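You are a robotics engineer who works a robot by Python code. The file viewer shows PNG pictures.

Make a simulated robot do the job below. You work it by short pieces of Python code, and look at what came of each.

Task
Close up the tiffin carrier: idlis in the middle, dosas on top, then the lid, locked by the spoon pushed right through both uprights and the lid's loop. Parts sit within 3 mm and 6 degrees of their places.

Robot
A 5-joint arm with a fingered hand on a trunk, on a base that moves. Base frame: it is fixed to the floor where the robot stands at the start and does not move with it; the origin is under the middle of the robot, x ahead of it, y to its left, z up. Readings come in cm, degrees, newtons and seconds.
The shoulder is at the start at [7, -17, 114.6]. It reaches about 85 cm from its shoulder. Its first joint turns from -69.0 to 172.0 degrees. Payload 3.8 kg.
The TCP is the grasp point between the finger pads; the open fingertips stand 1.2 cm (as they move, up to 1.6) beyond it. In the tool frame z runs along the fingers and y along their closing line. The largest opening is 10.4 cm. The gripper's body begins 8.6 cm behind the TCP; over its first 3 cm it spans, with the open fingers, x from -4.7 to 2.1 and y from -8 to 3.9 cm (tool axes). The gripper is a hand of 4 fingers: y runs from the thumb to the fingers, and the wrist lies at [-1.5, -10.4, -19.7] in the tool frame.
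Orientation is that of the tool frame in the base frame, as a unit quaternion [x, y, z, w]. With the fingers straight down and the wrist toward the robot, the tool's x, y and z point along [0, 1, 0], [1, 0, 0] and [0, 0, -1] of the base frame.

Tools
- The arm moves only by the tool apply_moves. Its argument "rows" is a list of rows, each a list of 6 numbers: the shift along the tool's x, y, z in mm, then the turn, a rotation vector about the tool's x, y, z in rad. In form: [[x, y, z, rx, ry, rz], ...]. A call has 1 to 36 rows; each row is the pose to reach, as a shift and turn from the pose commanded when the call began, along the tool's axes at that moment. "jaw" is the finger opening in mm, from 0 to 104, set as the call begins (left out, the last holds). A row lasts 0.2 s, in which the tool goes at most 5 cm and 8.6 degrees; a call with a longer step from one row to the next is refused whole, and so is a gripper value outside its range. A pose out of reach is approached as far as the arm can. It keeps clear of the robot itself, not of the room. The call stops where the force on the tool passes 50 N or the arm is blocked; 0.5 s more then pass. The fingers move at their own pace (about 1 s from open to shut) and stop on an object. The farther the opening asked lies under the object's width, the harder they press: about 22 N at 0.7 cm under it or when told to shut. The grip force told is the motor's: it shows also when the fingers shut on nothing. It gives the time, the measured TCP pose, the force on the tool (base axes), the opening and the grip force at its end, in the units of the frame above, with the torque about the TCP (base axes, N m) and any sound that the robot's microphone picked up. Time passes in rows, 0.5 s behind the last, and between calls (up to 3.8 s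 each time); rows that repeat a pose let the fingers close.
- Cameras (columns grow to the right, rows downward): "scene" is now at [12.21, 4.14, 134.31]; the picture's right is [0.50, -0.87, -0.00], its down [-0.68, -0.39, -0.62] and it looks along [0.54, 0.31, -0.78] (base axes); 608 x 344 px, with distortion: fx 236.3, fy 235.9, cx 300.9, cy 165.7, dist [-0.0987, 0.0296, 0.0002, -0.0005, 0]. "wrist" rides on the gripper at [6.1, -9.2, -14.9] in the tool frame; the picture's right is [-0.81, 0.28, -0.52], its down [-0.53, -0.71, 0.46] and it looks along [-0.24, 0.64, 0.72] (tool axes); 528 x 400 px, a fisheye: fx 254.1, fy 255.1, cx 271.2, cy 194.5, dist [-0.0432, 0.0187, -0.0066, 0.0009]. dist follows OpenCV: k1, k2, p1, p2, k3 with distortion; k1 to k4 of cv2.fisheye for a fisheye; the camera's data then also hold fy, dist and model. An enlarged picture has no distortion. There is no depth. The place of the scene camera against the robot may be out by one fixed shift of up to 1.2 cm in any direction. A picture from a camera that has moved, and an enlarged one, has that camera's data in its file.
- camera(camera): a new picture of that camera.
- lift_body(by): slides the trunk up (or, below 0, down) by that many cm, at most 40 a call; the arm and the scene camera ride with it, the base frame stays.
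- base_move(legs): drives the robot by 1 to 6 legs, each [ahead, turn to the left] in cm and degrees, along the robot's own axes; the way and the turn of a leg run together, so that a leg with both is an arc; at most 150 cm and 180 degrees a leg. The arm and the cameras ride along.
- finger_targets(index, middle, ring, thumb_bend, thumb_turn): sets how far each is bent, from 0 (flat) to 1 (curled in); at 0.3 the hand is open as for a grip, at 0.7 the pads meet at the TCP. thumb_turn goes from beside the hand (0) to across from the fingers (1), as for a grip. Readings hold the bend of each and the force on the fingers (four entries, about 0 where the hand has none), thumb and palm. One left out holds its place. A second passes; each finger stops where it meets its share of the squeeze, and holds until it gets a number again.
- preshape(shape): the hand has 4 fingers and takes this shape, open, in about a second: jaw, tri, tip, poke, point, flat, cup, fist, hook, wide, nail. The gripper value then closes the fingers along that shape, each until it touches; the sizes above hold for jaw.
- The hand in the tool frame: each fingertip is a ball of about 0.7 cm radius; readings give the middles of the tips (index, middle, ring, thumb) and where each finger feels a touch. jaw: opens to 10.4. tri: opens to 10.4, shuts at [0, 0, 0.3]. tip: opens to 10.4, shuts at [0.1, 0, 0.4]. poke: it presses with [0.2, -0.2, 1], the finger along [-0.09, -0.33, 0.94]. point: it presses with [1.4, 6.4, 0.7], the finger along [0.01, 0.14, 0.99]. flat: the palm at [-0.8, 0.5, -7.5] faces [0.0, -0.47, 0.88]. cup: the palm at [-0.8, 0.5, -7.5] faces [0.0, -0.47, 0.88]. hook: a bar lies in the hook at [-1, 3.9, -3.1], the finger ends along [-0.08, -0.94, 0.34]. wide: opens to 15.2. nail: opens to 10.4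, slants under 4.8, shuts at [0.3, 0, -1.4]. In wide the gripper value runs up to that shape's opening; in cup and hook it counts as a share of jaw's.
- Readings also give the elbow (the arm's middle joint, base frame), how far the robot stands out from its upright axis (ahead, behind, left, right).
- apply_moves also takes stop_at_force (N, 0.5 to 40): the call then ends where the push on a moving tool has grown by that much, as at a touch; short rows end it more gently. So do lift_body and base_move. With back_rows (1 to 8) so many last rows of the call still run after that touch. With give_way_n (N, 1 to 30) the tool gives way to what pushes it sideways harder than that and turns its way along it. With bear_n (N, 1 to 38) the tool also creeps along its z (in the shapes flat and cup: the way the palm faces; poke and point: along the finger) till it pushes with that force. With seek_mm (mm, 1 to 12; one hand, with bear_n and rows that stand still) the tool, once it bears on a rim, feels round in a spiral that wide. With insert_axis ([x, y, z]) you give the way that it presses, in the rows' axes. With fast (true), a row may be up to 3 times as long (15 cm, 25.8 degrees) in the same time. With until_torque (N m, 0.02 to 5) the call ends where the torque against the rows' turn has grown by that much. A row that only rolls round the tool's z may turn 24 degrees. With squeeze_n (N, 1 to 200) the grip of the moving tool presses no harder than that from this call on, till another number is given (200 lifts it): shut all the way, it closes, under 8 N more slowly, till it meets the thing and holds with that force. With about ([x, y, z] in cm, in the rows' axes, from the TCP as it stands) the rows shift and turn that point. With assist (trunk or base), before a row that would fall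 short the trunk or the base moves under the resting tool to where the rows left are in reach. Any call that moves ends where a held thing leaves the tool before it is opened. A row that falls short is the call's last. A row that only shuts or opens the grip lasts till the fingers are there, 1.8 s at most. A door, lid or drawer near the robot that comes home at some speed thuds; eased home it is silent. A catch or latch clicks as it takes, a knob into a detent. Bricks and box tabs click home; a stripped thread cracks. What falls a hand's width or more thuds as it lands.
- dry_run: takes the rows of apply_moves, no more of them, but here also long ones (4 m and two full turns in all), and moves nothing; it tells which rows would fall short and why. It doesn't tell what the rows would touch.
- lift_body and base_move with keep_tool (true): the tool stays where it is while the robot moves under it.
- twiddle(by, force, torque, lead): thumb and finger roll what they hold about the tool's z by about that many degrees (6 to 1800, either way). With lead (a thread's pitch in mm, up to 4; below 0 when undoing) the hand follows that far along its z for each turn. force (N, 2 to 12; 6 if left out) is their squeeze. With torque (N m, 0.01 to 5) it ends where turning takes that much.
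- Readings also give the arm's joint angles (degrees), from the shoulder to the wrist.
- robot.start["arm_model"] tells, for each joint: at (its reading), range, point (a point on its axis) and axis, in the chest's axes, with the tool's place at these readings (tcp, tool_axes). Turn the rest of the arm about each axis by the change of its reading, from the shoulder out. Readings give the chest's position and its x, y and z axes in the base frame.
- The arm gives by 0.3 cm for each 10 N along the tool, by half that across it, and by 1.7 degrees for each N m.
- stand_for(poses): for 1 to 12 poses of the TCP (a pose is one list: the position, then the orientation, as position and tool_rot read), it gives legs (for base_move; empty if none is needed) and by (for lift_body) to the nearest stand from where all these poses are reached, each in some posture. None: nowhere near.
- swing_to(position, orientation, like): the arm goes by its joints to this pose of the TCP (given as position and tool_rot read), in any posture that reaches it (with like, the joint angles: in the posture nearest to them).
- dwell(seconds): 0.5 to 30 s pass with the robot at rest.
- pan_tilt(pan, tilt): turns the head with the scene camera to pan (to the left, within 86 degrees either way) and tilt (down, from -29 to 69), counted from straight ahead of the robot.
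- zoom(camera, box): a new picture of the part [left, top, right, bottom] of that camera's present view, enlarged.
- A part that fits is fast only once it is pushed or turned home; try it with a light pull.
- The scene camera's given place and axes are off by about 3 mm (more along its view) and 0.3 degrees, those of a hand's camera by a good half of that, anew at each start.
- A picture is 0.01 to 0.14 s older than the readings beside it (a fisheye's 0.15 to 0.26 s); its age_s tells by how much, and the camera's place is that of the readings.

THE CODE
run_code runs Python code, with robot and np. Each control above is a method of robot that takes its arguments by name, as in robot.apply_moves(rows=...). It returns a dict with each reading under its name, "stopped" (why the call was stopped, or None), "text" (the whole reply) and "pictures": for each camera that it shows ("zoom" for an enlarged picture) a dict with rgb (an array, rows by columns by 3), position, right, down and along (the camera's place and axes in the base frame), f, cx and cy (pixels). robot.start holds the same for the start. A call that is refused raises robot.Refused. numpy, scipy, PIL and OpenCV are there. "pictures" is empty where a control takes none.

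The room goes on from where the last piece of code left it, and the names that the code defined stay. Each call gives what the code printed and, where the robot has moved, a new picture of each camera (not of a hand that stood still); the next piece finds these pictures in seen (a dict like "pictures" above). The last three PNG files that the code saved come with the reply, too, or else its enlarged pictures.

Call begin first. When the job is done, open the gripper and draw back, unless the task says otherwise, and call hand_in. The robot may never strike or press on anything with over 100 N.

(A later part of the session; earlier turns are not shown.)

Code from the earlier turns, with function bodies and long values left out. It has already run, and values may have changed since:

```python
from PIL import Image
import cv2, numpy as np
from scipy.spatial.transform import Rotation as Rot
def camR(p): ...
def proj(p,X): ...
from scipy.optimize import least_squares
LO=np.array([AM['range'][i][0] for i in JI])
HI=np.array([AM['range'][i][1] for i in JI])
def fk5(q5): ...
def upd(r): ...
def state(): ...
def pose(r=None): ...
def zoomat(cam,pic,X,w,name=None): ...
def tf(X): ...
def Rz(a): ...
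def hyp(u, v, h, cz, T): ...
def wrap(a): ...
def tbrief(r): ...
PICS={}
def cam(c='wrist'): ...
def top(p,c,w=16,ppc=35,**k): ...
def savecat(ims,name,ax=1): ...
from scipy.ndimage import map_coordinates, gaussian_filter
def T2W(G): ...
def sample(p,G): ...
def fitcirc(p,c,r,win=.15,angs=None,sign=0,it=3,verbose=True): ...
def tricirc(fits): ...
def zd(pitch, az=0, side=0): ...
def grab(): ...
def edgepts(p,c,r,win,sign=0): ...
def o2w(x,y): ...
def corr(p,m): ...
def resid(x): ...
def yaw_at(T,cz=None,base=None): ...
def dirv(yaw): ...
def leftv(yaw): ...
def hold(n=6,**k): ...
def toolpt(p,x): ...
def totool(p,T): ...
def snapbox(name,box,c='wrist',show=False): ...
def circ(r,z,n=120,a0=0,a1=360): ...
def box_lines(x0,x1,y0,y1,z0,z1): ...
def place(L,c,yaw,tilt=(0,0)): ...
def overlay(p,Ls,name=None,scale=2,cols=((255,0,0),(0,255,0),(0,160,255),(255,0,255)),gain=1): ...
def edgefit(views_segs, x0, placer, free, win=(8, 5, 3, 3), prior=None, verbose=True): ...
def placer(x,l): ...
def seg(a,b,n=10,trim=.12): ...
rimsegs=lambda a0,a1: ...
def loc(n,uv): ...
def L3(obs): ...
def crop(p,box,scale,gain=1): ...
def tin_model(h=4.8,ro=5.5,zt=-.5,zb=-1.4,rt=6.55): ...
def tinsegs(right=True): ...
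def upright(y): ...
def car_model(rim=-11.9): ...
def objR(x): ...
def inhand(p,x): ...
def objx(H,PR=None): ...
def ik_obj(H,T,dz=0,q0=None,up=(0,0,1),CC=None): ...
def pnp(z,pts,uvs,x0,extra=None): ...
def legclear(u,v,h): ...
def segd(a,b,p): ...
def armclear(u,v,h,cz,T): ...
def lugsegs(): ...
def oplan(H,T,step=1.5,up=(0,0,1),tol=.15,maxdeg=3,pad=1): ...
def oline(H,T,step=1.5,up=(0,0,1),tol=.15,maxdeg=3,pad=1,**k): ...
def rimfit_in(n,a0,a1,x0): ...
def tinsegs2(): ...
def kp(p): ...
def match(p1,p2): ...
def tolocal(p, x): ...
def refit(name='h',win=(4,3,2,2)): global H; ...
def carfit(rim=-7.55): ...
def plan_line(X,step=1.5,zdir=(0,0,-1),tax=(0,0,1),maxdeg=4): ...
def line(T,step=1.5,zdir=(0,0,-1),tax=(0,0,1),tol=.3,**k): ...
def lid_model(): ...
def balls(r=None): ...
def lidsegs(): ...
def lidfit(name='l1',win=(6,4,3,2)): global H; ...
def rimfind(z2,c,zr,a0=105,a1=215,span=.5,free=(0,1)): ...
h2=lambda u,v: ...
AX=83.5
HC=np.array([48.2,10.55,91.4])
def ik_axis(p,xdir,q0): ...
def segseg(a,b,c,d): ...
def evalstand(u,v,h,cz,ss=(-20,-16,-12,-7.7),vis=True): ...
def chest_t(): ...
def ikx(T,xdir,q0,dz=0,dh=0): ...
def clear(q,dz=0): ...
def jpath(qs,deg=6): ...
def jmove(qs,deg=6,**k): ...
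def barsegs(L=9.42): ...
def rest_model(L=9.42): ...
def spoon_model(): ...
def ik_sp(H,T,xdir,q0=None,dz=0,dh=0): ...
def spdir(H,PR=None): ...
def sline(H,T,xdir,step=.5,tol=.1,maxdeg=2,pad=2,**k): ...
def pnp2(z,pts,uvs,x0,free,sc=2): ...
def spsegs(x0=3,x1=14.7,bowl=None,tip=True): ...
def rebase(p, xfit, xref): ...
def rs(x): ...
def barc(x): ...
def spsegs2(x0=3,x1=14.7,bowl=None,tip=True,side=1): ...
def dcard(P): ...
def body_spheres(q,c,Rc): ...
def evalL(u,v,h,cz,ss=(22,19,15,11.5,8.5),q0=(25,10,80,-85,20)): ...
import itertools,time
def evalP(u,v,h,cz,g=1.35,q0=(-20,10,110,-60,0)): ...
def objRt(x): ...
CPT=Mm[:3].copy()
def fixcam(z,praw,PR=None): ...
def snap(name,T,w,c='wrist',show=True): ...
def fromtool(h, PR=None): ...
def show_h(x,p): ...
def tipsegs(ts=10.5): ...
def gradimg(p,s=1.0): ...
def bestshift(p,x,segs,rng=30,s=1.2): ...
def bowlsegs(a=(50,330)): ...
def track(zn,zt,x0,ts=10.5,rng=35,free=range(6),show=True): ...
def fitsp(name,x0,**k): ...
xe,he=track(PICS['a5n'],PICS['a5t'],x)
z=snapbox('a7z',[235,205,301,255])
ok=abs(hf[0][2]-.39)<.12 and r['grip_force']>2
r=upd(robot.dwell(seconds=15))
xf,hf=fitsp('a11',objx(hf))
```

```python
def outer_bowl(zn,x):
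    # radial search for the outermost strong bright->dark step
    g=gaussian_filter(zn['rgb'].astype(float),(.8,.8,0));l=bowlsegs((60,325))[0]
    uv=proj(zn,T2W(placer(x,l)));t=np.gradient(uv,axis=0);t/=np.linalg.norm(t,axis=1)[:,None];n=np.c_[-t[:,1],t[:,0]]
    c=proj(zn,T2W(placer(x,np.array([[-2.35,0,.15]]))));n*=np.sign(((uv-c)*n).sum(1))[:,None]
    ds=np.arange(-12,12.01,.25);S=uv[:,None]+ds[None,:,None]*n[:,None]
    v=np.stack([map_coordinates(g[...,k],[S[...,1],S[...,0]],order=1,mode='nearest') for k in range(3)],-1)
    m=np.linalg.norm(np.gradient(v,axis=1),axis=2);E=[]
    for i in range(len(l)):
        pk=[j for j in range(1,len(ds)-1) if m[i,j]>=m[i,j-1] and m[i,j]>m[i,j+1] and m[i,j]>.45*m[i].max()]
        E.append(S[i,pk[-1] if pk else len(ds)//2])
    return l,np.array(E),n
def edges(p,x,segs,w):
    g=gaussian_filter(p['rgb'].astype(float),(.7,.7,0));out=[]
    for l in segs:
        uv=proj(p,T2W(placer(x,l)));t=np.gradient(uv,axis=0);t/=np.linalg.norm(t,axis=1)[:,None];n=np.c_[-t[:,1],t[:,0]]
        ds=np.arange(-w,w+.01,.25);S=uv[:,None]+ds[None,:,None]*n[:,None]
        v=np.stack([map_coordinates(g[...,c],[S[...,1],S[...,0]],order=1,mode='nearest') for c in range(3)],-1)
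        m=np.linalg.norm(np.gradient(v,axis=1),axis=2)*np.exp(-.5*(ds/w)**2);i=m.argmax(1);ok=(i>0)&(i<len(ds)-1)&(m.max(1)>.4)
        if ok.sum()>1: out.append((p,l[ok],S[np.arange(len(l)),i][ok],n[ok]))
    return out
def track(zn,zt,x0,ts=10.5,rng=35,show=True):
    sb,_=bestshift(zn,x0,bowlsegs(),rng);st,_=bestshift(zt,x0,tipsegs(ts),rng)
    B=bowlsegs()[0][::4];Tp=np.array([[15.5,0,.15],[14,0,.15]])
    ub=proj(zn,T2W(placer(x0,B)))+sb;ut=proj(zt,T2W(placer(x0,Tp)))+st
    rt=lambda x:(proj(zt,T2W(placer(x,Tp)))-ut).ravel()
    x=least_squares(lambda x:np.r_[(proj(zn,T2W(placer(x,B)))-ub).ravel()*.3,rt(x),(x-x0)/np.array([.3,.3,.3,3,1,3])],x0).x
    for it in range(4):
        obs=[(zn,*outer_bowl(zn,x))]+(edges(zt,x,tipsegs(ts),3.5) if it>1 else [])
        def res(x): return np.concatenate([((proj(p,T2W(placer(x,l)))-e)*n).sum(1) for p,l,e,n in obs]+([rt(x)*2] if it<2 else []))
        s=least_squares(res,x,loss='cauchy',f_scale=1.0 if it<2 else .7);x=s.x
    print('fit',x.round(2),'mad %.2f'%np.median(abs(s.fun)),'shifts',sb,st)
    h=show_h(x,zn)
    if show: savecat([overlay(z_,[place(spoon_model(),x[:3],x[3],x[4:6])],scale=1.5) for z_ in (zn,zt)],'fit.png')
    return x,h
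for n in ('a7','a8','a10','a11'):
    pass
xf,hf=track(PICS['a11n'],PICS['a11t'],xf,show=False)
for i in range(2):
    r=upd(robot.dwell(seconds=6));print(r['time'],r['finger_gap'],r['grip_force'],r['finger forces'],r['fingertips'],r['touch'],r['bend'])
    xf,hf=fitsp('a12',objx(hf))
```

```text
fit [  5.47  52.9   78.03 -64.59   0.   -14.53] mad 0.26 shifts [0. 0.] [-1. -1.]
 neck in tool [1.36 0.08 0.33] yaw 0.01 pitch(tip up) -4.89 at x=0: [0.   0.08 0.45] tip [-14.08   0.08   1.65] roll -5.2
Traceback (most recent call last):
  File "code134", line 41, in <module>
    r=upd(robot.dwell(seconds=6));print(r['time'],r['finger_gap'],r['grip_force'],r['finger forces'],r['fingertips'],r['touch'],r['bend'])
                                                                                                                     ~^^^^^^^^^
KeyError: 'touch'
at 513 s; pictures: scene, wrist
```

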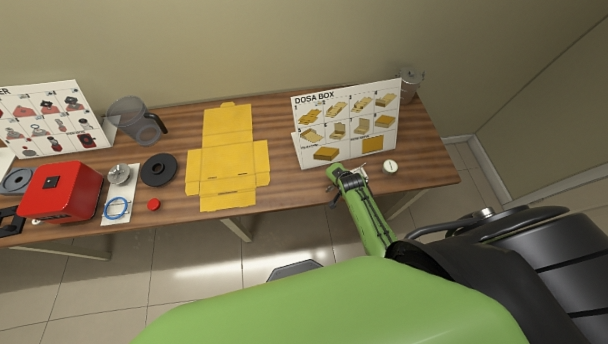

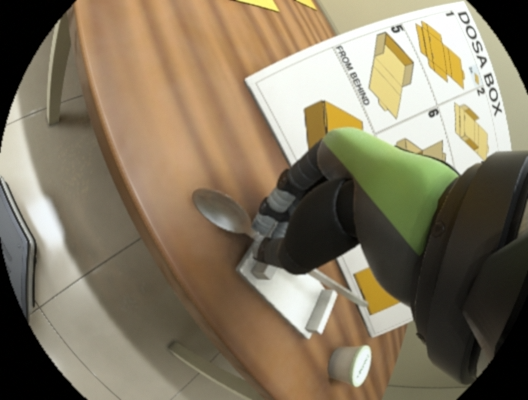

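```python
r=state();print(r['text'])
z=snapbox('b1',[180,170,312,270]);z2=snapbox('b1t',[285,245,385,321])
savecat([cv2.resize(k['rgb'],None,fx=1.5,fy=1.5,interpolation=cv2.INTER_CUBIC) for k in (z,z2)],'close.png')
zs=snap('b1s',(7.5,49,79),60,c='scene',show=False);Image.fromarray(cv2.resize(zs['rgb'],None,fx=1.5,fy=1.5,interpolation=cv2.INTER_CUBIC)).save('sc.png')
```

```text
time: 513.3
position: [20.31, 32.77, 78.82]
tool_rot: [0.105, 0.979, -0.062, 0.163]
ft_force: [0.2, 0.2, 0.9]
mean force: [-0.01, -0.12, -0.25]
moment: [0.03, 0.01, 0.0]
finger_gap: 0.43
grip_force: 0.5
shape: tri
bend: [0.69, 0.69, 0.97, 0.68, 1.0]
finger forces: [0.0, 0.1, 0.0, 0.0, 0.1, 0.0]
fingertips: [[0.83, 0.89, 0.49], [-0.77, 0.76, 0.44], [-2.56, -0.66, -5.79], [-0.01, -0.95, 0.34]]
joint angles: [-2.5, 7.2, 0.0, 73.3, 0.0, -34.7, -21.8]
elbow: [-0.71, 3.82, 110.72]
trunk travel left (down, up): [-89.9, 4.1]
robot x, y, heading: [-23.59, 6.92, 59.9]
stands out: [49.3, 27.2, 30.9, 30.9]
chest position: [-23.38, 7.11, 144.61]
chest axes: [[0.5027, 0.8644, 0.0], [-0.8644, 0.5027, 0.0001], [0.0001, -0.0001, 1.0]]
head pan, tilt: [-15.0, 62.0]
at 513 s; pictures: close.png, sc.png
```

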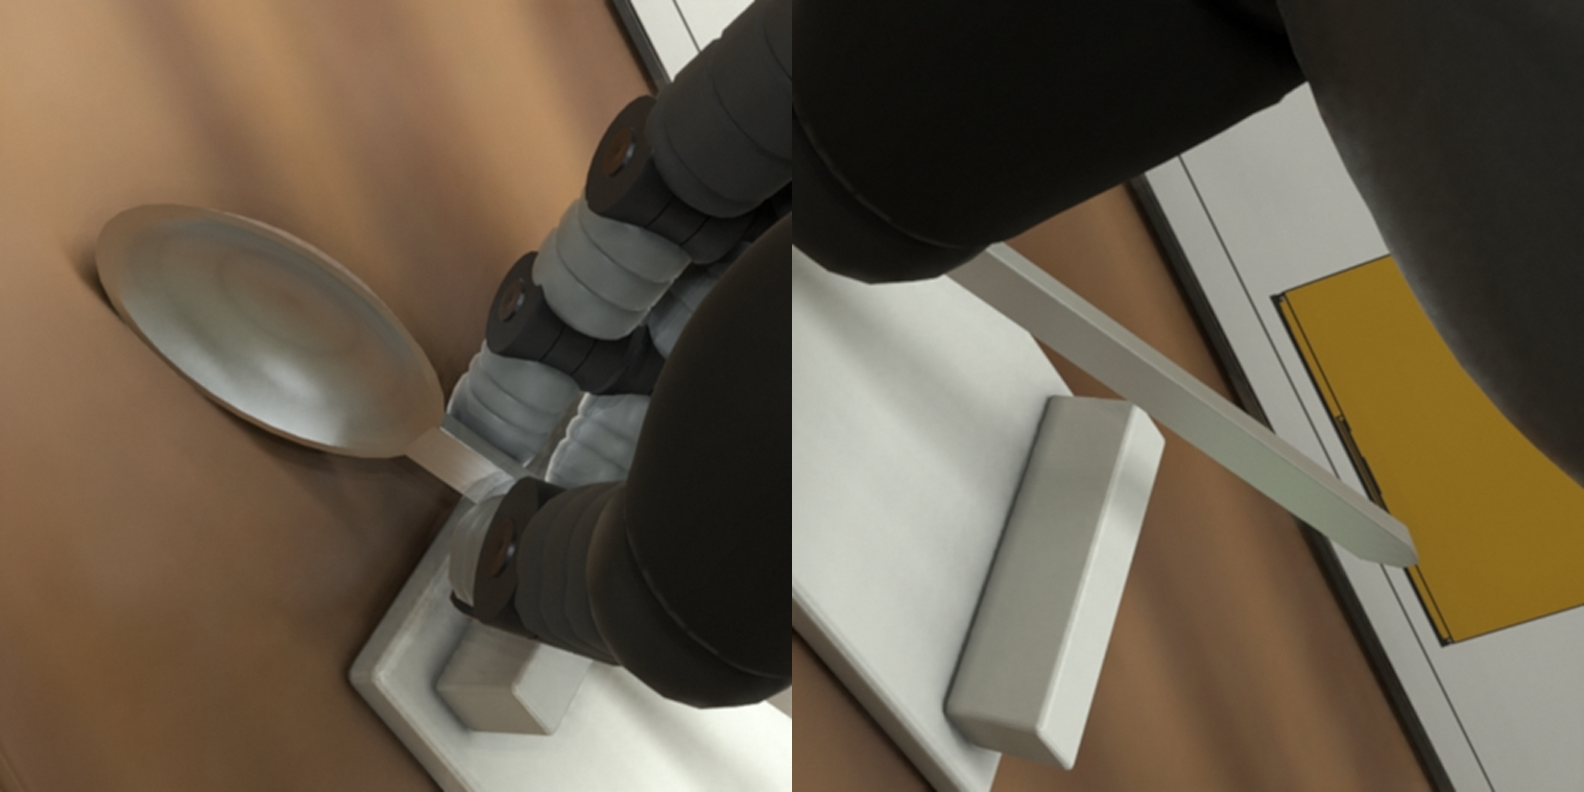

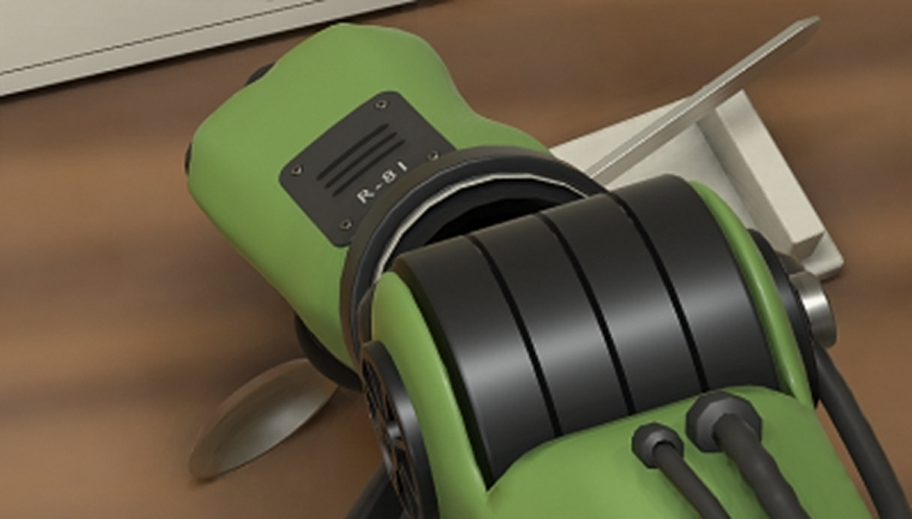

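```python
def evalR(u,v,h,cz,ss=(21,14,7.8),q0=(10,30,70,0,150)):
    out=[];q=np.array(q0,float);B=np.array([u,v,cz]);Rh=Rz(h)
    for s in ss:
        T=HC-s*dirv(AX)
        q,e,R,pts=ik_axis(hyp(u,v,h,cz,T),-Rz(-h)@dirv(AX),q)
        S,r,Pw,Rw,X=body_spheres(q,B,Rh);roll=np.degrees(np.arctan2(Rw[2,2],-Rw[2,1]))
        out.append((e,roll,min((q-LO).min(),(HI-q).min()),(dcard(S)-r).min(),(S[:,2]-r).min(),*q))
    return np.array(out)
# sample the arm for the wanted hand attitude
rng=np.random.default_rng(0);cand=[]
Rwant=np.c_[-dirv(AX),[0,0,-1.],dirv(AX-90)];print(Rwant.round(2),np.linalg.det(Rwant))
t0=time.time()
while time.time()-t0<25:
    q=rng.uniform(LO,HI);q[1]=rng.uniform(5,100);q[0]=rng.uniform(-50,70);q[2]=rng.uniform(20,130)
    s=least_squares(lambda w:fk5(np.r_[q[:3],w])[1][:,1]-[0,0,-1],q[3:],bounds=(LO[3:],HI[3:]),max_nfev=15)
    if np.linalg.norm(s.fun)>.01: continue
    q[3:]=s.x;P,R,pts=fk5(q);h=wrap(AX-90-np.degrees(np.arctan2(R[1,2],R[0,2])))
    B=HC-14*dirv(AX)-Rz(h)@P
    if B[2]<148.5 and B[2]>95 and (B[0]<-22 or (B[1]<-26 and B[0]<25)) and B[1]>-45 and min(legclear(B[0],B[1],h))>2: cand.append(np.r_[B[:2],h,B[2],q])
print(len(cand))
out=[]
for c_ in cand[:120]:
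    o=evalR(*c_[:4],q0=c_[4:],ss=(14,21));o2=evalR(*c_[:4],q0=c_[4:],ss=(7.8,))
    o=np.vstack([o,o2])
    if o[:,0].max()<.1: out.append(np.r_[c_[:4],o[1,1],o[2,1],o[:,2].min(),o[:,3].min(),o[:,4].min(),c_[4:]])
np.set_printoptions(linewidth=200)
for x in sorted(out,key=lambda x:abs(x[4]-x[5]))[:30]: print(x.round(0))
```

```text
[[-0.11  0.    0.99]
 [-0.99  0.   -0.11]
 [-0.   -1.    0.  ]] 0.9999999999999999
123
[ -6. -32. 110. 140.  -1.  -1.  20.  12.  86. -34.  46.  93. -91. -48.]
[   1.  -38.  114.  137.   -0.   -2.   11.   12.   86.  -27.   44.   98. -103.  -51.]
[-33.  25.  50. 135.  -1.   1.  40.  12.  86. -23.  60.  57. -17. -90.]
[-24. -12.  79. 134.  -0.  -2.  10.  12.  86. -36.  61.  94. -69. -62.]
[-29.   1.  57. 130.  -1.  -2.  20.  12.  86. -23.  60.  93. -59. -86.]
[-32. -13.  92. 141.  -2.  -0.  20.  12.  86. -32.  54.  55. -43. -59.]
[  -4.  -33.  105.  134.    0.   -2.   13.   12.   86.  -29.   48.  105. -102.  -54.]
[-31. -13.  93. 141.  -3.  -0.  17.  12.  86. -35.  54.  58. -44. -56.]
[-24. -29. 102. 142.   1.  -3.  30.  12.  86. -21.  49.  57. -58. -63.]
[-18. -34. 115. 147.   0.  -3.  23.  12.  86. -21.  44.  45. -55. -54.]
[   9.  -38.  125.  140.   -3.    1.    7.   12.   86.  -30.   37.   99. -108.  -41.]
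[  10.  -39.  127.  142.   -3.    1.   10.   12.   86.  -29.   36.   94. -105.  -40.]
[-32.  -7.  84. 138.  -4.   0.  11.  12.  86. -40.  59.  66. -44. -56.]
[ -38.    7.   53.  136.    2.   -3.   51.   12.   86.    3.   48.   56.  -34. -112.]
[-37.   5.  74. 136.  -4.   1.  20.  12.  86. -33.  61.  54. -28. -67.]
[ -25.   27.   32.  141.    2.   -2.   43.   12.   86.   -4.   42.   61.  -19. -124.]
[-25.  42.  23. 120.   2.  -3.  15.  12.  86. -43.  94.  80. -13. -67.]
[ -24.   19.   30.  133.    1.   -4.   40.   12.   86.   -7.   43.   90.  -45. -122.]
[-42.  17.  73. 129.  -1.   5.  16.  12.  86. -50.  71.  41.  -7. -50.]
[ -26.   11.   38.  128.    1.   -5.   43.   12.   86.   -8.   48.   99.  -59. -114.]
[-30.  -6.  83. 137.  -5.   1.   1.  12.  86. -46.  63.  75. -49. -50.]
[ -5. -45. 112. 137.   3.  -4.  16.  12.  86. -14.  46.  82. -95. -61.]
[-27.  43.  26. 120.  -9.  -2.  11.  12.  86. -43.  93.  72.  -8. -66.]
[-29. -11.  97. 141.  -6.   2.   4.  12.  86. -49.  55.  65. -46. -43.]
[-27. -31. 105. 144.   1.  -7.   6.  12.  86. -15.  48.  40. -48. -65.]
[-31. -13. 115. 143.  -7.   2.   7.  12.  86. -44.  43.  31. -24. -38.]
[-22. -20. 123. 148.  -7.   2.  10.  12.  86. -44.  38.  42. -39. -34.]
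[-36.  36.  40. 120.   9.   0.  12.  12.  86. -49.  92.  59.  -4. -55.]
[ -35.    4.   45.  129.    4.   -6.   40.   12.   86.   10.   43.   75.  -52. -123.]
[-34.  -7. 103. 140.  -7.   3.   6.  12.  86. -49.  52.  43. -27. -40.]
at 513 s; pictures: none, as the robot has not moved
```

```python
# generic tracking in the tool frame: h=(p,R)
def tcam(z):
    P,R=z['tool'];q=dict(z);q['position']=R.T@(z['position']-P);q['right'],q['down'],q['along']=(R.T@camR(z)).T;return q
def tsnap(name,Xt,w):
    praw=cam('wrist');p=fixcam(praw,praw);P,R=pose()
    z=fixcam(zoomat('wrist',p,P+R@np.array(Xt,float),w),praw);PICS[name]=z;PICS[name+'_full']=p;return z
def hp(h,l): return np.atleast_2d(l)@h[1].T+h[0]
def hstep(h,d): return (h[0]+d[:3],h[1]@Rot.from_rotvec(d[3:],degrees=True).as_matrix())
TW,TT=.12,.06   # half width and half thickness of the very tip
def silsegs(h,c,x0=10.5):
    cl=(c-h[0])@h[1];sy,sz=np.sign(cl[1]),np.sign(cl[2]);S=[]
    for a,b in ((-sy,sz),(sy,-sz)):
        S+=[seg((x0,.4*a,.15*b),(14.8,.4*a,.15*b),16,.02),seg((14.9,.4*a,.15*b),(15.5,TW*a,TT*b),7,.18)]
    return S
def spoon3():
    a=np.linspace(0,2*np.pi,60)
    L=[np.array([(0,.4*a_,.15*b),(14.9,.4*a_,.15*b),(15.5,TW*a_,TT*b)]) for a_ in (1,-1) for b in (1,-1)]
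    return L+[np.array([(15.5,TW,TT),(15.5,-TW,TT),(15.5,-TW,-TT),(15.5,TW,-TT),(15.5,TW,TT)]),np.c_[-2.35+2.4*np.cos(a),1.65*np.sin(a),np.full(60,.15)]]
def tdraw(z,h,scale=1.5,extra=()):
    P,R=z['tool'];return overlay(z,[[tf(P+hp(h,l)@R.T) for l in spoon3()],*extra],scale=scale)
def gedges(z,pts,w,outer=None):
    g=gaussian_filter(z['rgb'].astype(float),(.7,.7,0))
    uv=proj(z,pts);t=np.gradient(uv,axis=0);t/=np.linalg.norm(t,axis=1)[:,None];n=np.c_[-t[:,1],t[:,0]]
    if outer is not None: n*=np.sign(((uv-proj(z,outer))*n).sum(1))[:,None]
    ds=np.arange(-w,w+.01,.25);S=uv[:,None]+ds[None,:,None]*n[:,None]
    v=np.stack([map_coordinates(g[...,c],[S[...,1],S[...,0]],order=1,mode='nearest') for c in range(3)],-1)
    m=np.linalg.norm(np.gradient(v,axis=1),axis=2)
    if outer is None: m=m*np.exp(-.5*(ds/w)**2);i=m.argmax(1)
    else:
        pk=(m[:,1:-1]>=m[:,:-2])&(m[:,1:-1]>m[:,2:])&(m[:,1:-1]>.45*m.max(1)[:,None])
        i=np.where(pk.any(1),len(ds)-2-pk[:,::-1].argmax(1),0)
    H,W=g.shape[:2];ok=(i>0)&(i<len(ds)-1)&(m.max(1)>.3)&(uv.min(1)>3)&(uv[:,0]<W-3)&(uv[:,1]<H-3)
    return ok,S[np.arange(len(uv)),i],n
def gshift(z,Ls,rng):
    gx,gy=gradimg(z,1.2);d=np.arange(-rng,rng+1);H,W=gx.shape[:2];S=np.zeros((len(d),len(d)))
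    for l in Ls:
        uv=proj(z,l);t=np.gradient(uv,axis=0);t/=np.linalg.norm(t,axis=1)[:,None]
        for (u,v),(tx,ty) in zip(uv,t):
            uu=np.clip(np.round(u+d).astype(int),0,W-1);vv=np.clip(np.round(v+d).astype(int),0,H-1)
            S+=np.sqrt(np.linalg.norm(-gx[np.ix_(vv,uu)]*ty+gy[np.ix_(vv,uu)]*tx,axis=2))
    i,j=np.unravel_index(S.argmax(),S.shape);return np.array([d[j],d[i]],float)
def hsay(h):
    d=h[1][:,0];print(' neck',h[0].round(2),'at x=0',(h[0]-d*h[0][0]/d[0]).round(2),'tip',(h[0]+15.5*d).round(2),'angle y %.2f z %.2f'%tuple(np.degrees(np.arcsin(d[1:]))),'roll %.1f'%np.degrees(np.arctan2(-h[1][1,2],-h[1][2,2])))
def htrack(zn,zt,h,rng=30,arc=(40,320),ts=10.5,show='fit.png',coarse=True):
    cn_,ct=tcam(zn),tcam(zt);B=bowlsegs(arc)[0];Tp=np.array([[15.5,0,0],[14,0,0]]);sb=st=np.zeros(2)
    if coarse: sb=gshift(cn_,[hp(h,B)],rng);st=gshift(ct,[hp(h,l) for l in silsegs(h,CPT,ts)],rng)
    ub=proj(cn_,hp(h,B[::4]))+sb;ut=proj(ct,hp(h,Tp))+st
    rt=lambda g:(proj(ct,hp(g,Tp))-ut).ravel()
    h=hstep(h,least_squares(lambda d:np.r_[(proj(cn_,hp(hstep(h,d),B[::4]))-ub).ravel()*.3,rt(hstep(h,d)),d/np.array([.3,.3,.3,1,3,3])],np.zeros(6)).x)
    for it in range(5):
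        ok,E,n=gedges(cn_,hp(h,B),10 if it<2 else 5,outer=hp(h,[-2.35,0,.15]));obs=[(cn_,B[ok],E[ok],n[ok])]
        if it>1:
            for l in silsegs(h,CPT,ts):
                ok,E,n=gedges(ct,hp(h,l),3.5)
                if ok.sum()>1: obs.append((ct,l[ok],E[ok],n[ok]))
        def res(d):
            g=hstep(h,d);return np.concatenate([((proj(c,hp(g,l))-e)*n).sum(1) for c,l,e,n in obs]+([rt(g)*2] if it<2 else [rt(g)*.1]))
        s=least_squares(res,np.zeros(6),loss='cauchy',f_scale=.8);h=hstep(h,s.x)
    print('mad %.2f'%np.median(abs(s.fun)),'n',len(s.fun),'shifts',sb,st,end='');hsay(h)
    if show: savecat([tdraw(zn,h),tdraw(zt,h)],show)
    return h
def hfit(name,h,**k):
    zn=tsnap(name+'n',hp(h,[-.8,0,0])[0],110);zt=tsnap(name+'t',hp(h,[12.5,0,0])[0],88);return htrack(zn,zt,h,**k)
hr=(np.array([1.36,-.05,.55]),np.diag([-1.,1,-1])@Rot.from_rotvec([0,7,0],degrees=True).as_matrix()@Rot.from_rotvec([85,0,0],degrees=True).as_matrix());hsay(hr)
hr=hfit('b2',hr,rng=45)
hr=hfit('b2',hr,rng=10)
```

```text
neck [ 1.36 -0.05  0.55] at x=0 [ 0.   -0.05  0.72] tip [-14.02  -0.05   2.44] angle y 0.00 z 7.00 roll 85.0
mad 0.47 n 88 shifts [-10. -14.] [ 5. -2.] neck [1.57 0.12 0.6 ] at x=0 [0.   0.1  0.76] tip [-13.85  -0.1    2.16] angle y -0.85 z 5.77 roll 80.5
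mad 0.48 n 88 shifts [0. 0.] [-2. -1.] neck [1.57 0.11 0.57] at x=0 [0.   0.08 0.73] tip [-13.84  -0.1    2.17] angle y -0.75 z 5.91 roll 80.7
at 513 s; pictures: fit.png
```

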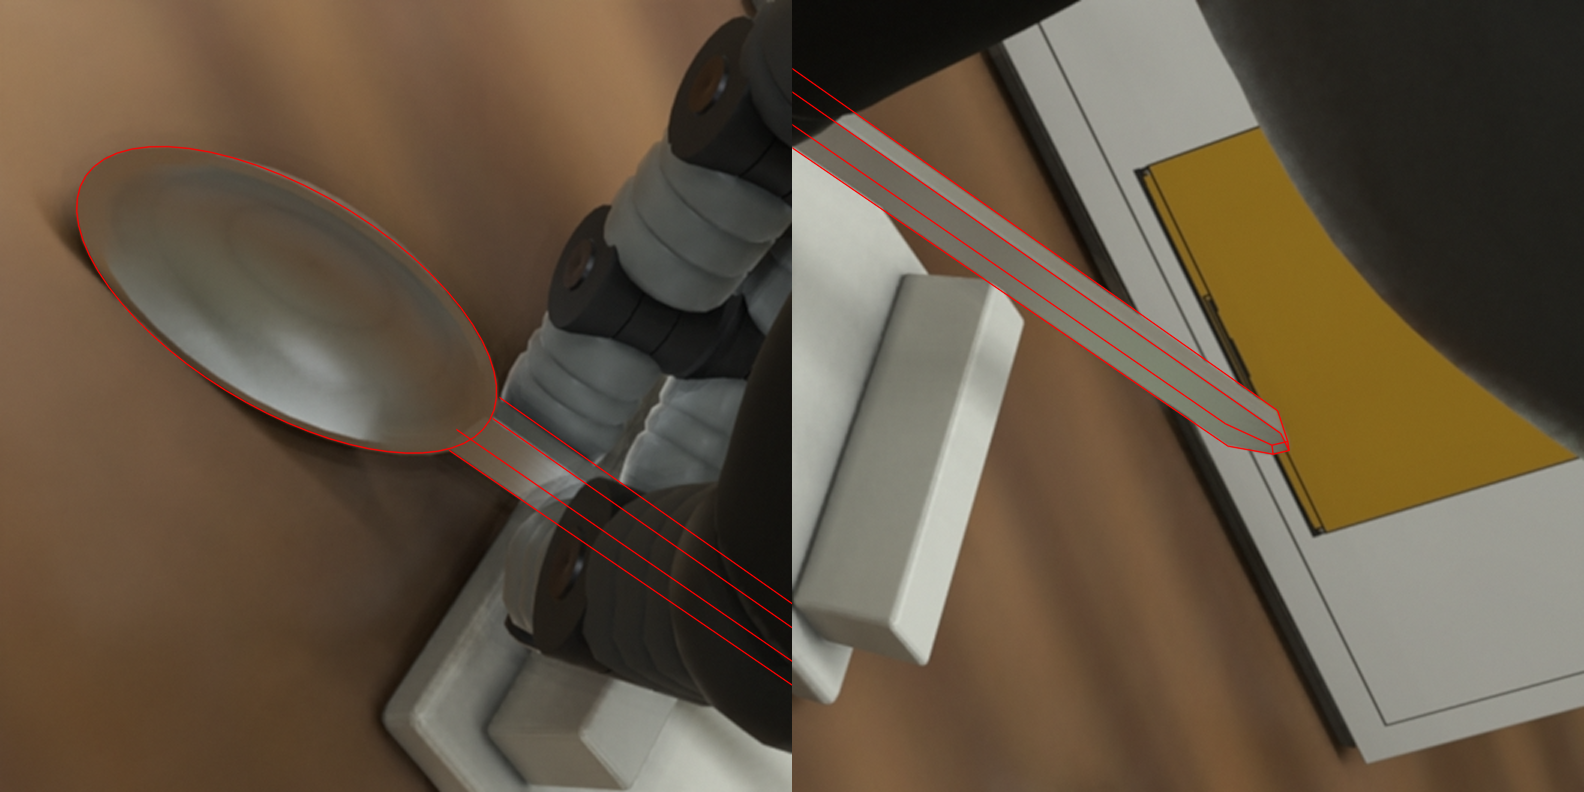

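```python
HT=(np.zeros(3),np.eye(3))
def tmove(d,step=.15,**k):
    P,R=pose();return sline(HT,tf(P+R@np.array(d,float)),spdir(HT),step=step,**k)
r=tmove([.22,.05,.45],stop_at_force=3)
print(r['finger forces'],r['fingertips'])
hr=hfit('b3',(hr[0]-[.22,.05,.45],hr[1]),rng=25)
```

```text
t 514.1 T [ 5.936 51.823 78.81 ] yaw 24.1 tilt 20.1 F [-0.2, -0.7, -0.1] M [-0.01, -0.02, -0.02] gap 0.56 gf 0.1 q [-2.5, 7.2, 73.2, -34.7, -21.8] cz 144.61 elb [-30.  51. 111.] stop stopped in row 2: the held thing left the tool; the commanded pose is now the measured one
    stopped in row 2 the held thing left the tool; the commanded pose is now the measured one
   obj [  5.936  51.823  78.81  -94.45  -40.588 154.675]
[0.0, 0.1, 0.0, 0.0, 0.1, 0.0] [[0.83, 0.89, 0.49], [-0.87, 0.96, 0.43], [-2.5, -0.69, -5.58], [0.04, -0.99, 0.26]]
mad 0.31 n 86 shifts [-19.  -4.] [-20.   0.] neck [1.57 0.13 0.51] at x=0 [0.   0.1  0.66] tip [-13.85  -0.21   2.04] angle y -1.26 z 5.68 roll 77.0
at 514 s; pictures: scene, wrist, fit.png
```

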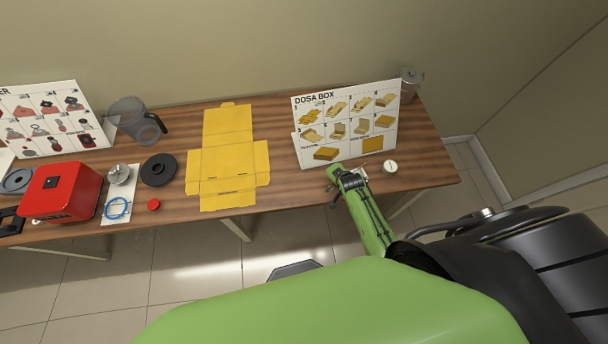

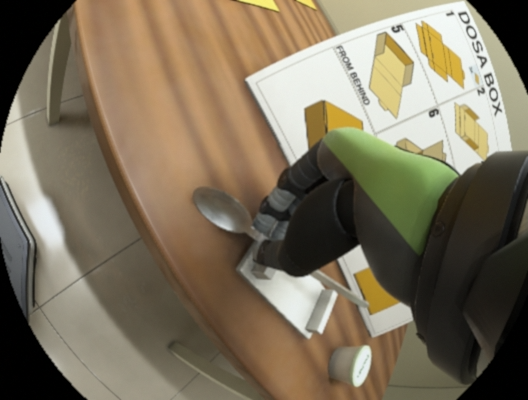

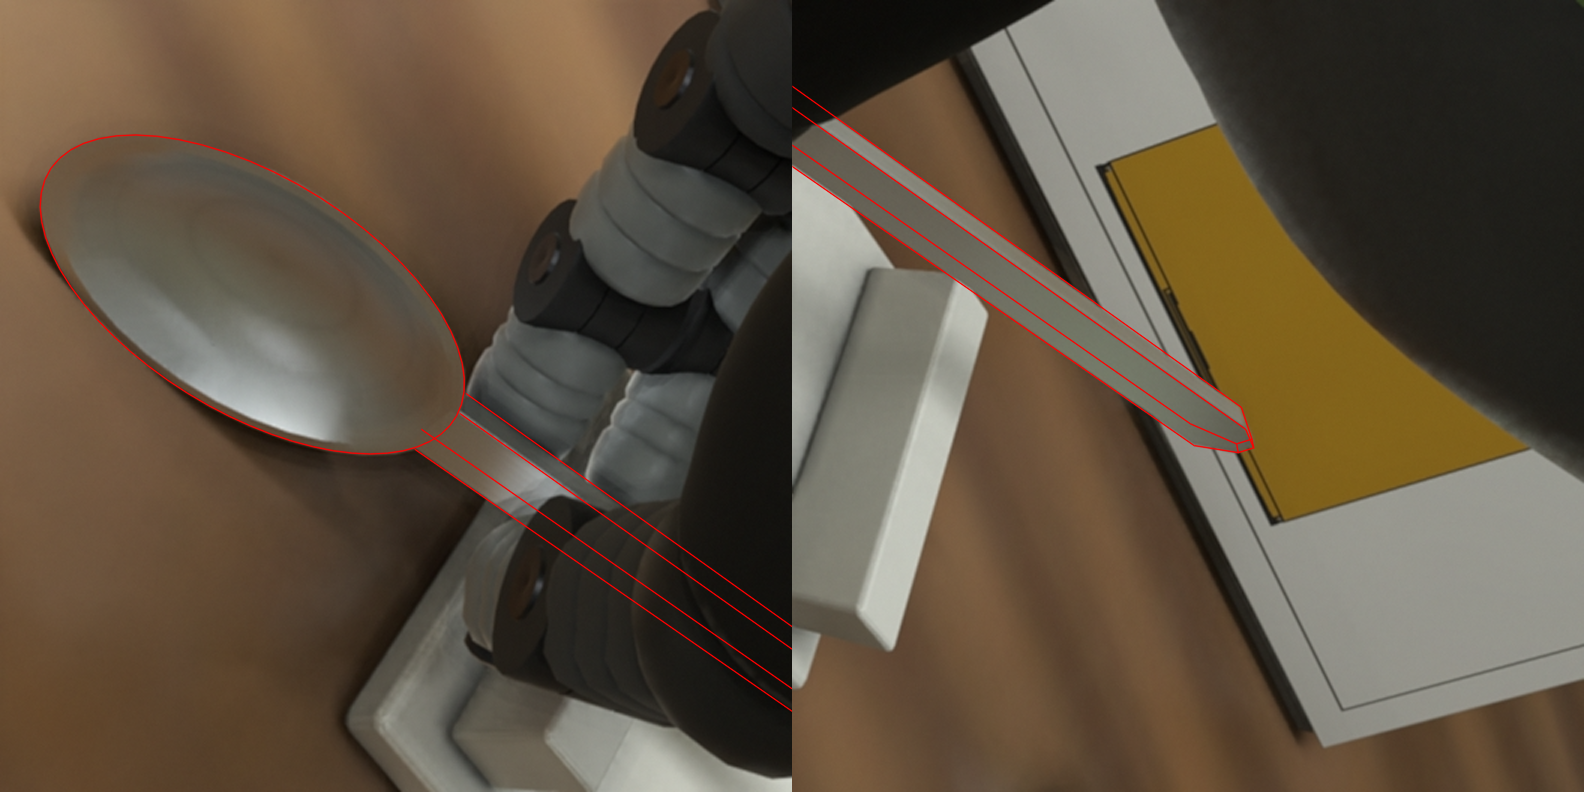

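```python
r=tmove([.2,.05,.42],stop_at_force=3)
print(r['finger forces'],r['fingertips'])
hr=hfit('b4',(hr[0]-[.2,.05,.42],hr[1]),rng=30)
```

```text
t 515.4 T [ 6.034 51.81  78.39 ] yaw 24.2 tilt 19.9 F [0.2, -0.7, -0.6] M [0.0, 0.03, -0.02] gap 0.58 gf 0.0 q [-2.1, 7.0, 71.8, -33.7, -21.9] cz 144.61 elb [-30.  51. 111.] stop None
    mean force [-0.13, -0.18, 0.27]
   obj [  6.034  51.81   78.39  -94.067 -40.263 154.908]
[0.1, 0.0, 0.0, 0.1, 0.2, 0.0] [[0.83, 0.89, 0.49], [-0.87, 0.96, 0.43], [-2.5, -0.69, -5.58], [0.0, -1.18, 0.27]]
mad 0.47 n 74 shifts [-12.   6.] [19. 11.] neck [ 1.5  -0.    0.03] at x=0 [ 0.   -0.07  0.12] tip [-13.95  -0.66   1.  ] angle y -2.45 z 3.60 roll 62.6
at 515 s; pictures: scene, wrist, fit.png
```

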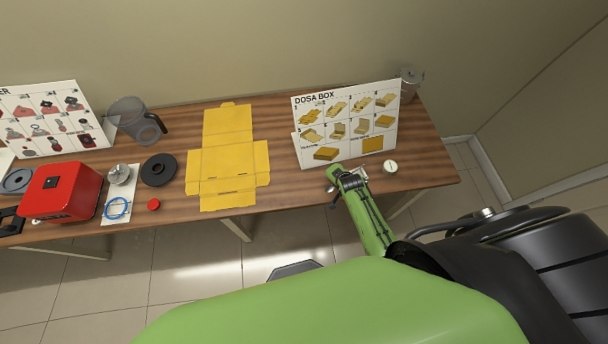

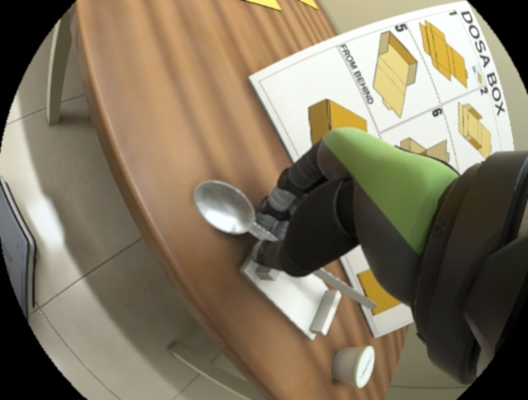

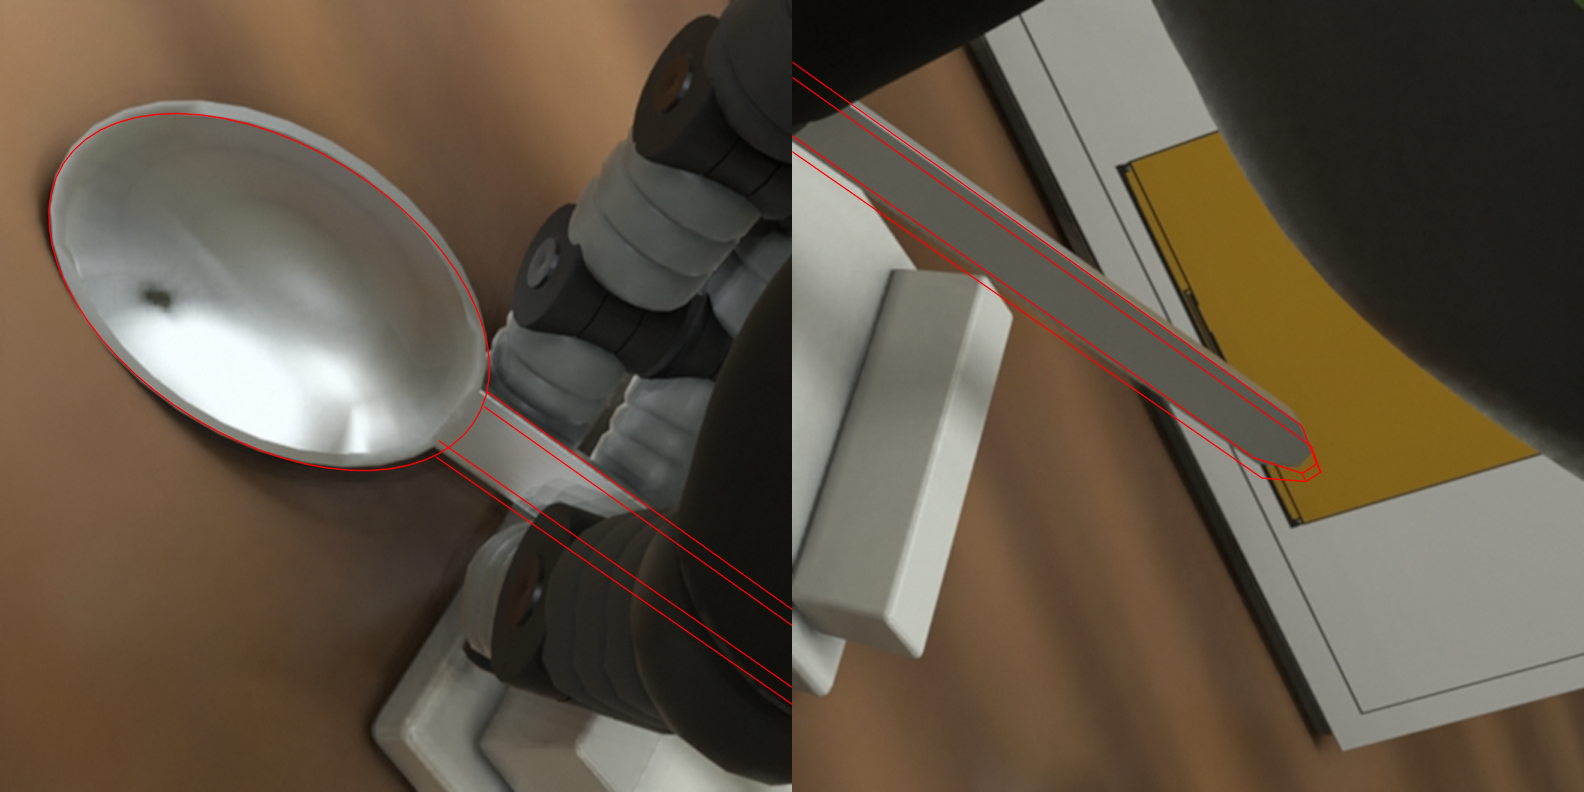

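```python
h0=(np.array([1.42,.05,.25]),np.diag([-1.,1,-1])@Rot.from_rotvec([0,4.5,0],degrees=True).as_matrix()@Rot.from_rotvec([45,0,0],degrees=True).as_matrix())
for i in range(3): h0=htrack(PICS['b4n'],PICS['b4t'],h0,rng=30 if i==0 else 10)
hr=h0
```

```text
mad 0.30 n 90 shifts [  4. -19.] [15. 22.] neck [1.53 0.21 0.22] at x=0 [0.   0.14 0.3 ] tip [-13.93  -0.49   1.04] angle y -2.60 z 3.04 roll 54.5
mad 0.27 n 90 shifts [0. 0.] [0. 0.] neck [1.53 0.22 0.23] at x=0 [0.   0.15 0.31] tip [-13.94  -0.5    1.04] angle y -2.64 z 2.99 roll 54.5
mad 0.27 n 90 shifts [0. 0.] [0. 0.] neck [1.53 0.21 0.23] at x=0 [0.   0.14 0.31] tip [-13.94  -0.49   1.04] angle y -2.62 z 3.01 roll 54.5
at 515 s; pictures: fit.png
```

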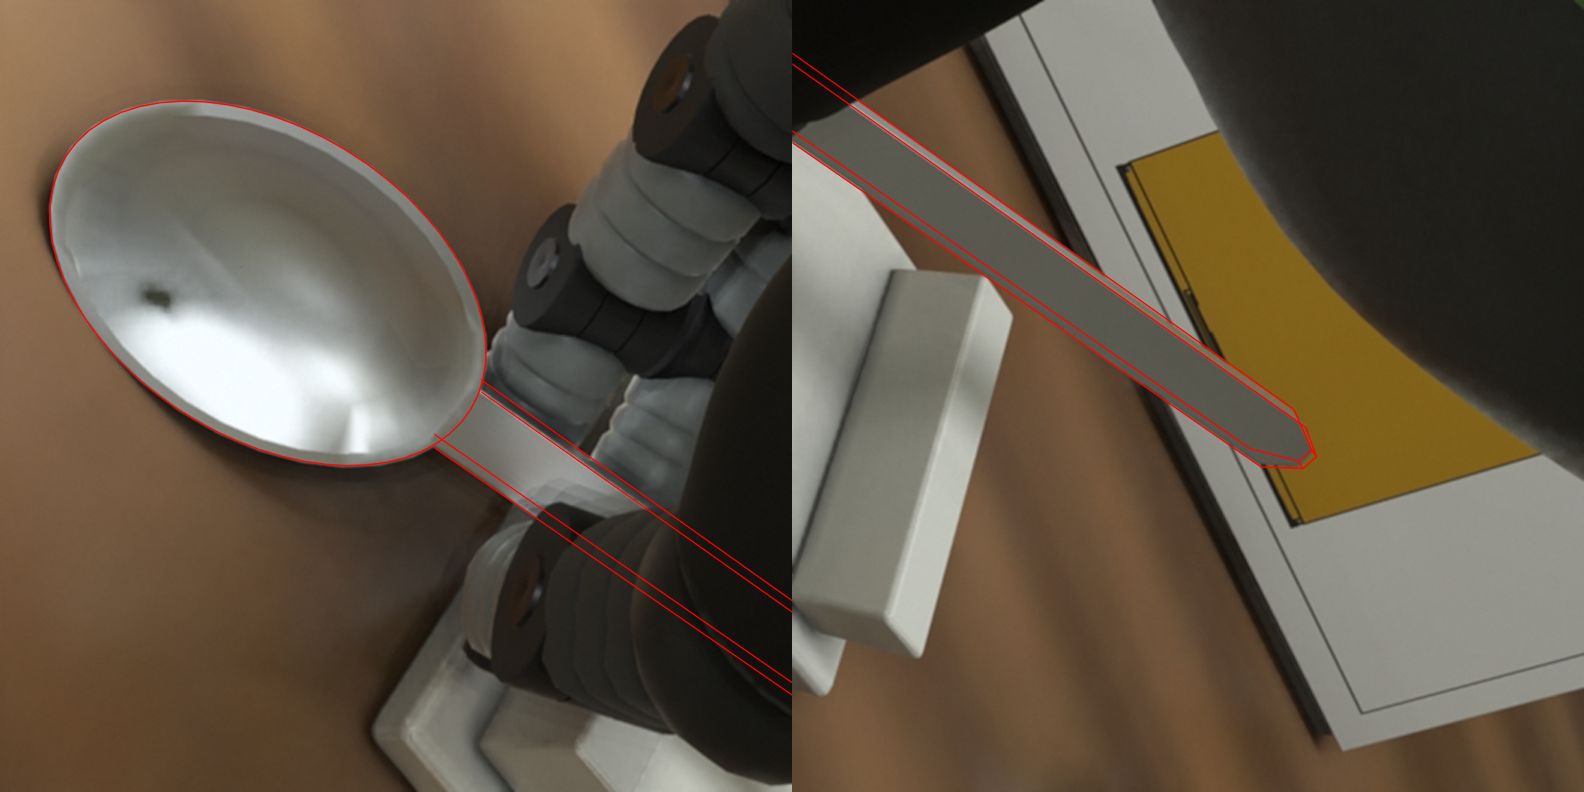

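```python
r=hold(8,jaw=1,squeeze_n=3)
h0=(np.array([1.5,.1,.15]),np.diag([-1.,1,-1])@Rot.from_rotvec([0,5,0],degrees=True).as_matrix()@Rot.from_rotvec([84,0,0],degrees=True).as_matrix())
hr=hfit('b5',h0,rng=40);hr=hfit('b5',hr,rng=10)
```

```text
t 517.2 T [ 6.012 51.805 78.37 ] yaw 24.2 tilt 19.9 F [0.7, 0.7, 0.7] M [-0.04, -0.01, -0.03] gap 0.02 gf 3.0 q [-2.1, 7.0, 71.8, -33.7, -21.9] cz 144.61 elb [-30.  51. 111.] stop None
    mean force [-0.11, -0.2, -0.08]
    touch [[0.96, 0.22, 0.24], [-0.87, 0.12, 0.29], None, [-0.04, -0.16, 0.34]]
   ff [1.7, 1.9, 0.0, 0.1, 3.7, 0.0] tips [[0.89, 0.67, 0.38], [-0.85, 0.62, 0.34], [-2.46, -0.67, -5.94], [-0.06, -0.87, 0.28]]
mad 1.22 n 76 shifts [16. -6.] [-40. -36.] neck [1.5  0.65 0.46] at x=0 [0.   0.68 0.69] tip [-13.83   0.97   2.73] angle y 1.16 z 8.42 roll 75.3
mad 0.74 n 79 shifts [4. 3.] [ -5. -10.] neck [1.55 0.31 0.13] at x=0 [0.   0.26 0.41] tip [-13.71  -0.2    2.82] angle y -1.86 z 9.98 roll 76.7
at 517 s; pictures: scene, wrist, fit.png
```

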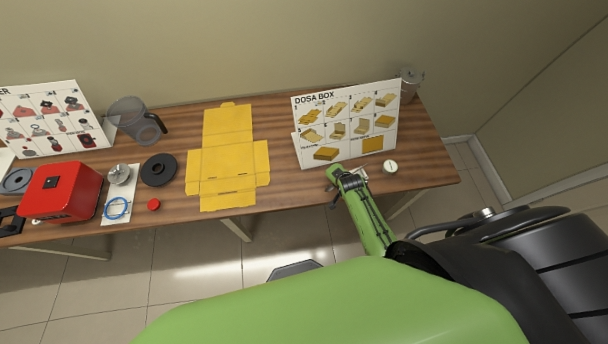

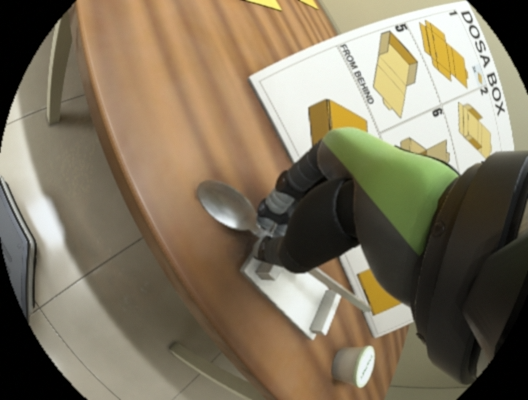

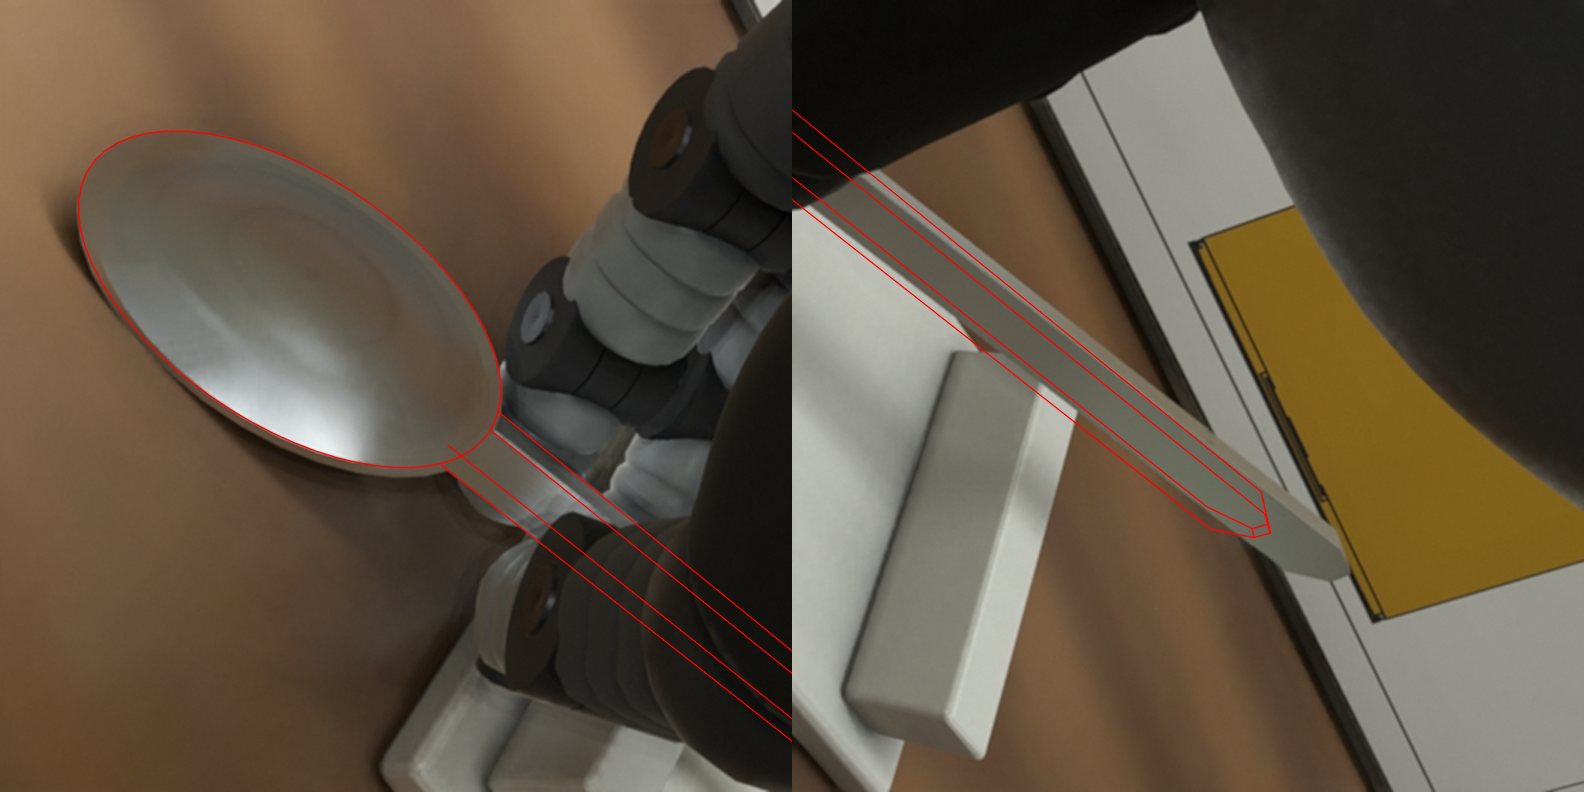

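```python
def seedtip(zn,zt,h,uv):
    cn_,ct=tcam(zn),tcam(zt);B=bowlsegs()[0][::4];ub=proj(cn_,hp(h,B))
    return hstep(h,least_squares(lambda d:np.r_[(proj(cn_,hp(hstep(h,d),B))-ub).ravel()*.1,(proj(ct,hp(hstep(h,d),[15.5,0,0]))-uv),d/np.array([.3,.3,.3,1,5,5])],np.zeros(6)).x)
h0=(np.array([1.5,.1,.1]),hr[1])
h0=seedtip(PICS['b5n'],PICS['b5t'],h0,np.array([368,383.]))
for i in range(2): h0=htrack(PICS['b5n'],PICS['b5t'],h0,rng=8)
hr=h0
```

```text
mad 0.26 n 89 shifts [ 6. -8.] [-2. -1.] neck [ 1.51  0.25 -0.  ] at x=0 [0.   0.15 0.16] tip [-13.86  -0.77   1.68] angle y -3.75 z 6.23 roll 76.7
mad 0.26 n 89 shifts [0. 0.] [0. 0.] neck [1.51 0.26 0.02] at x=0 [0.   0.16 0.18] tip [-13.87  -0.77   1.68] angle y -3.81 z 6.15 roll 76.7
at 517 s; pictures: fit.png
```

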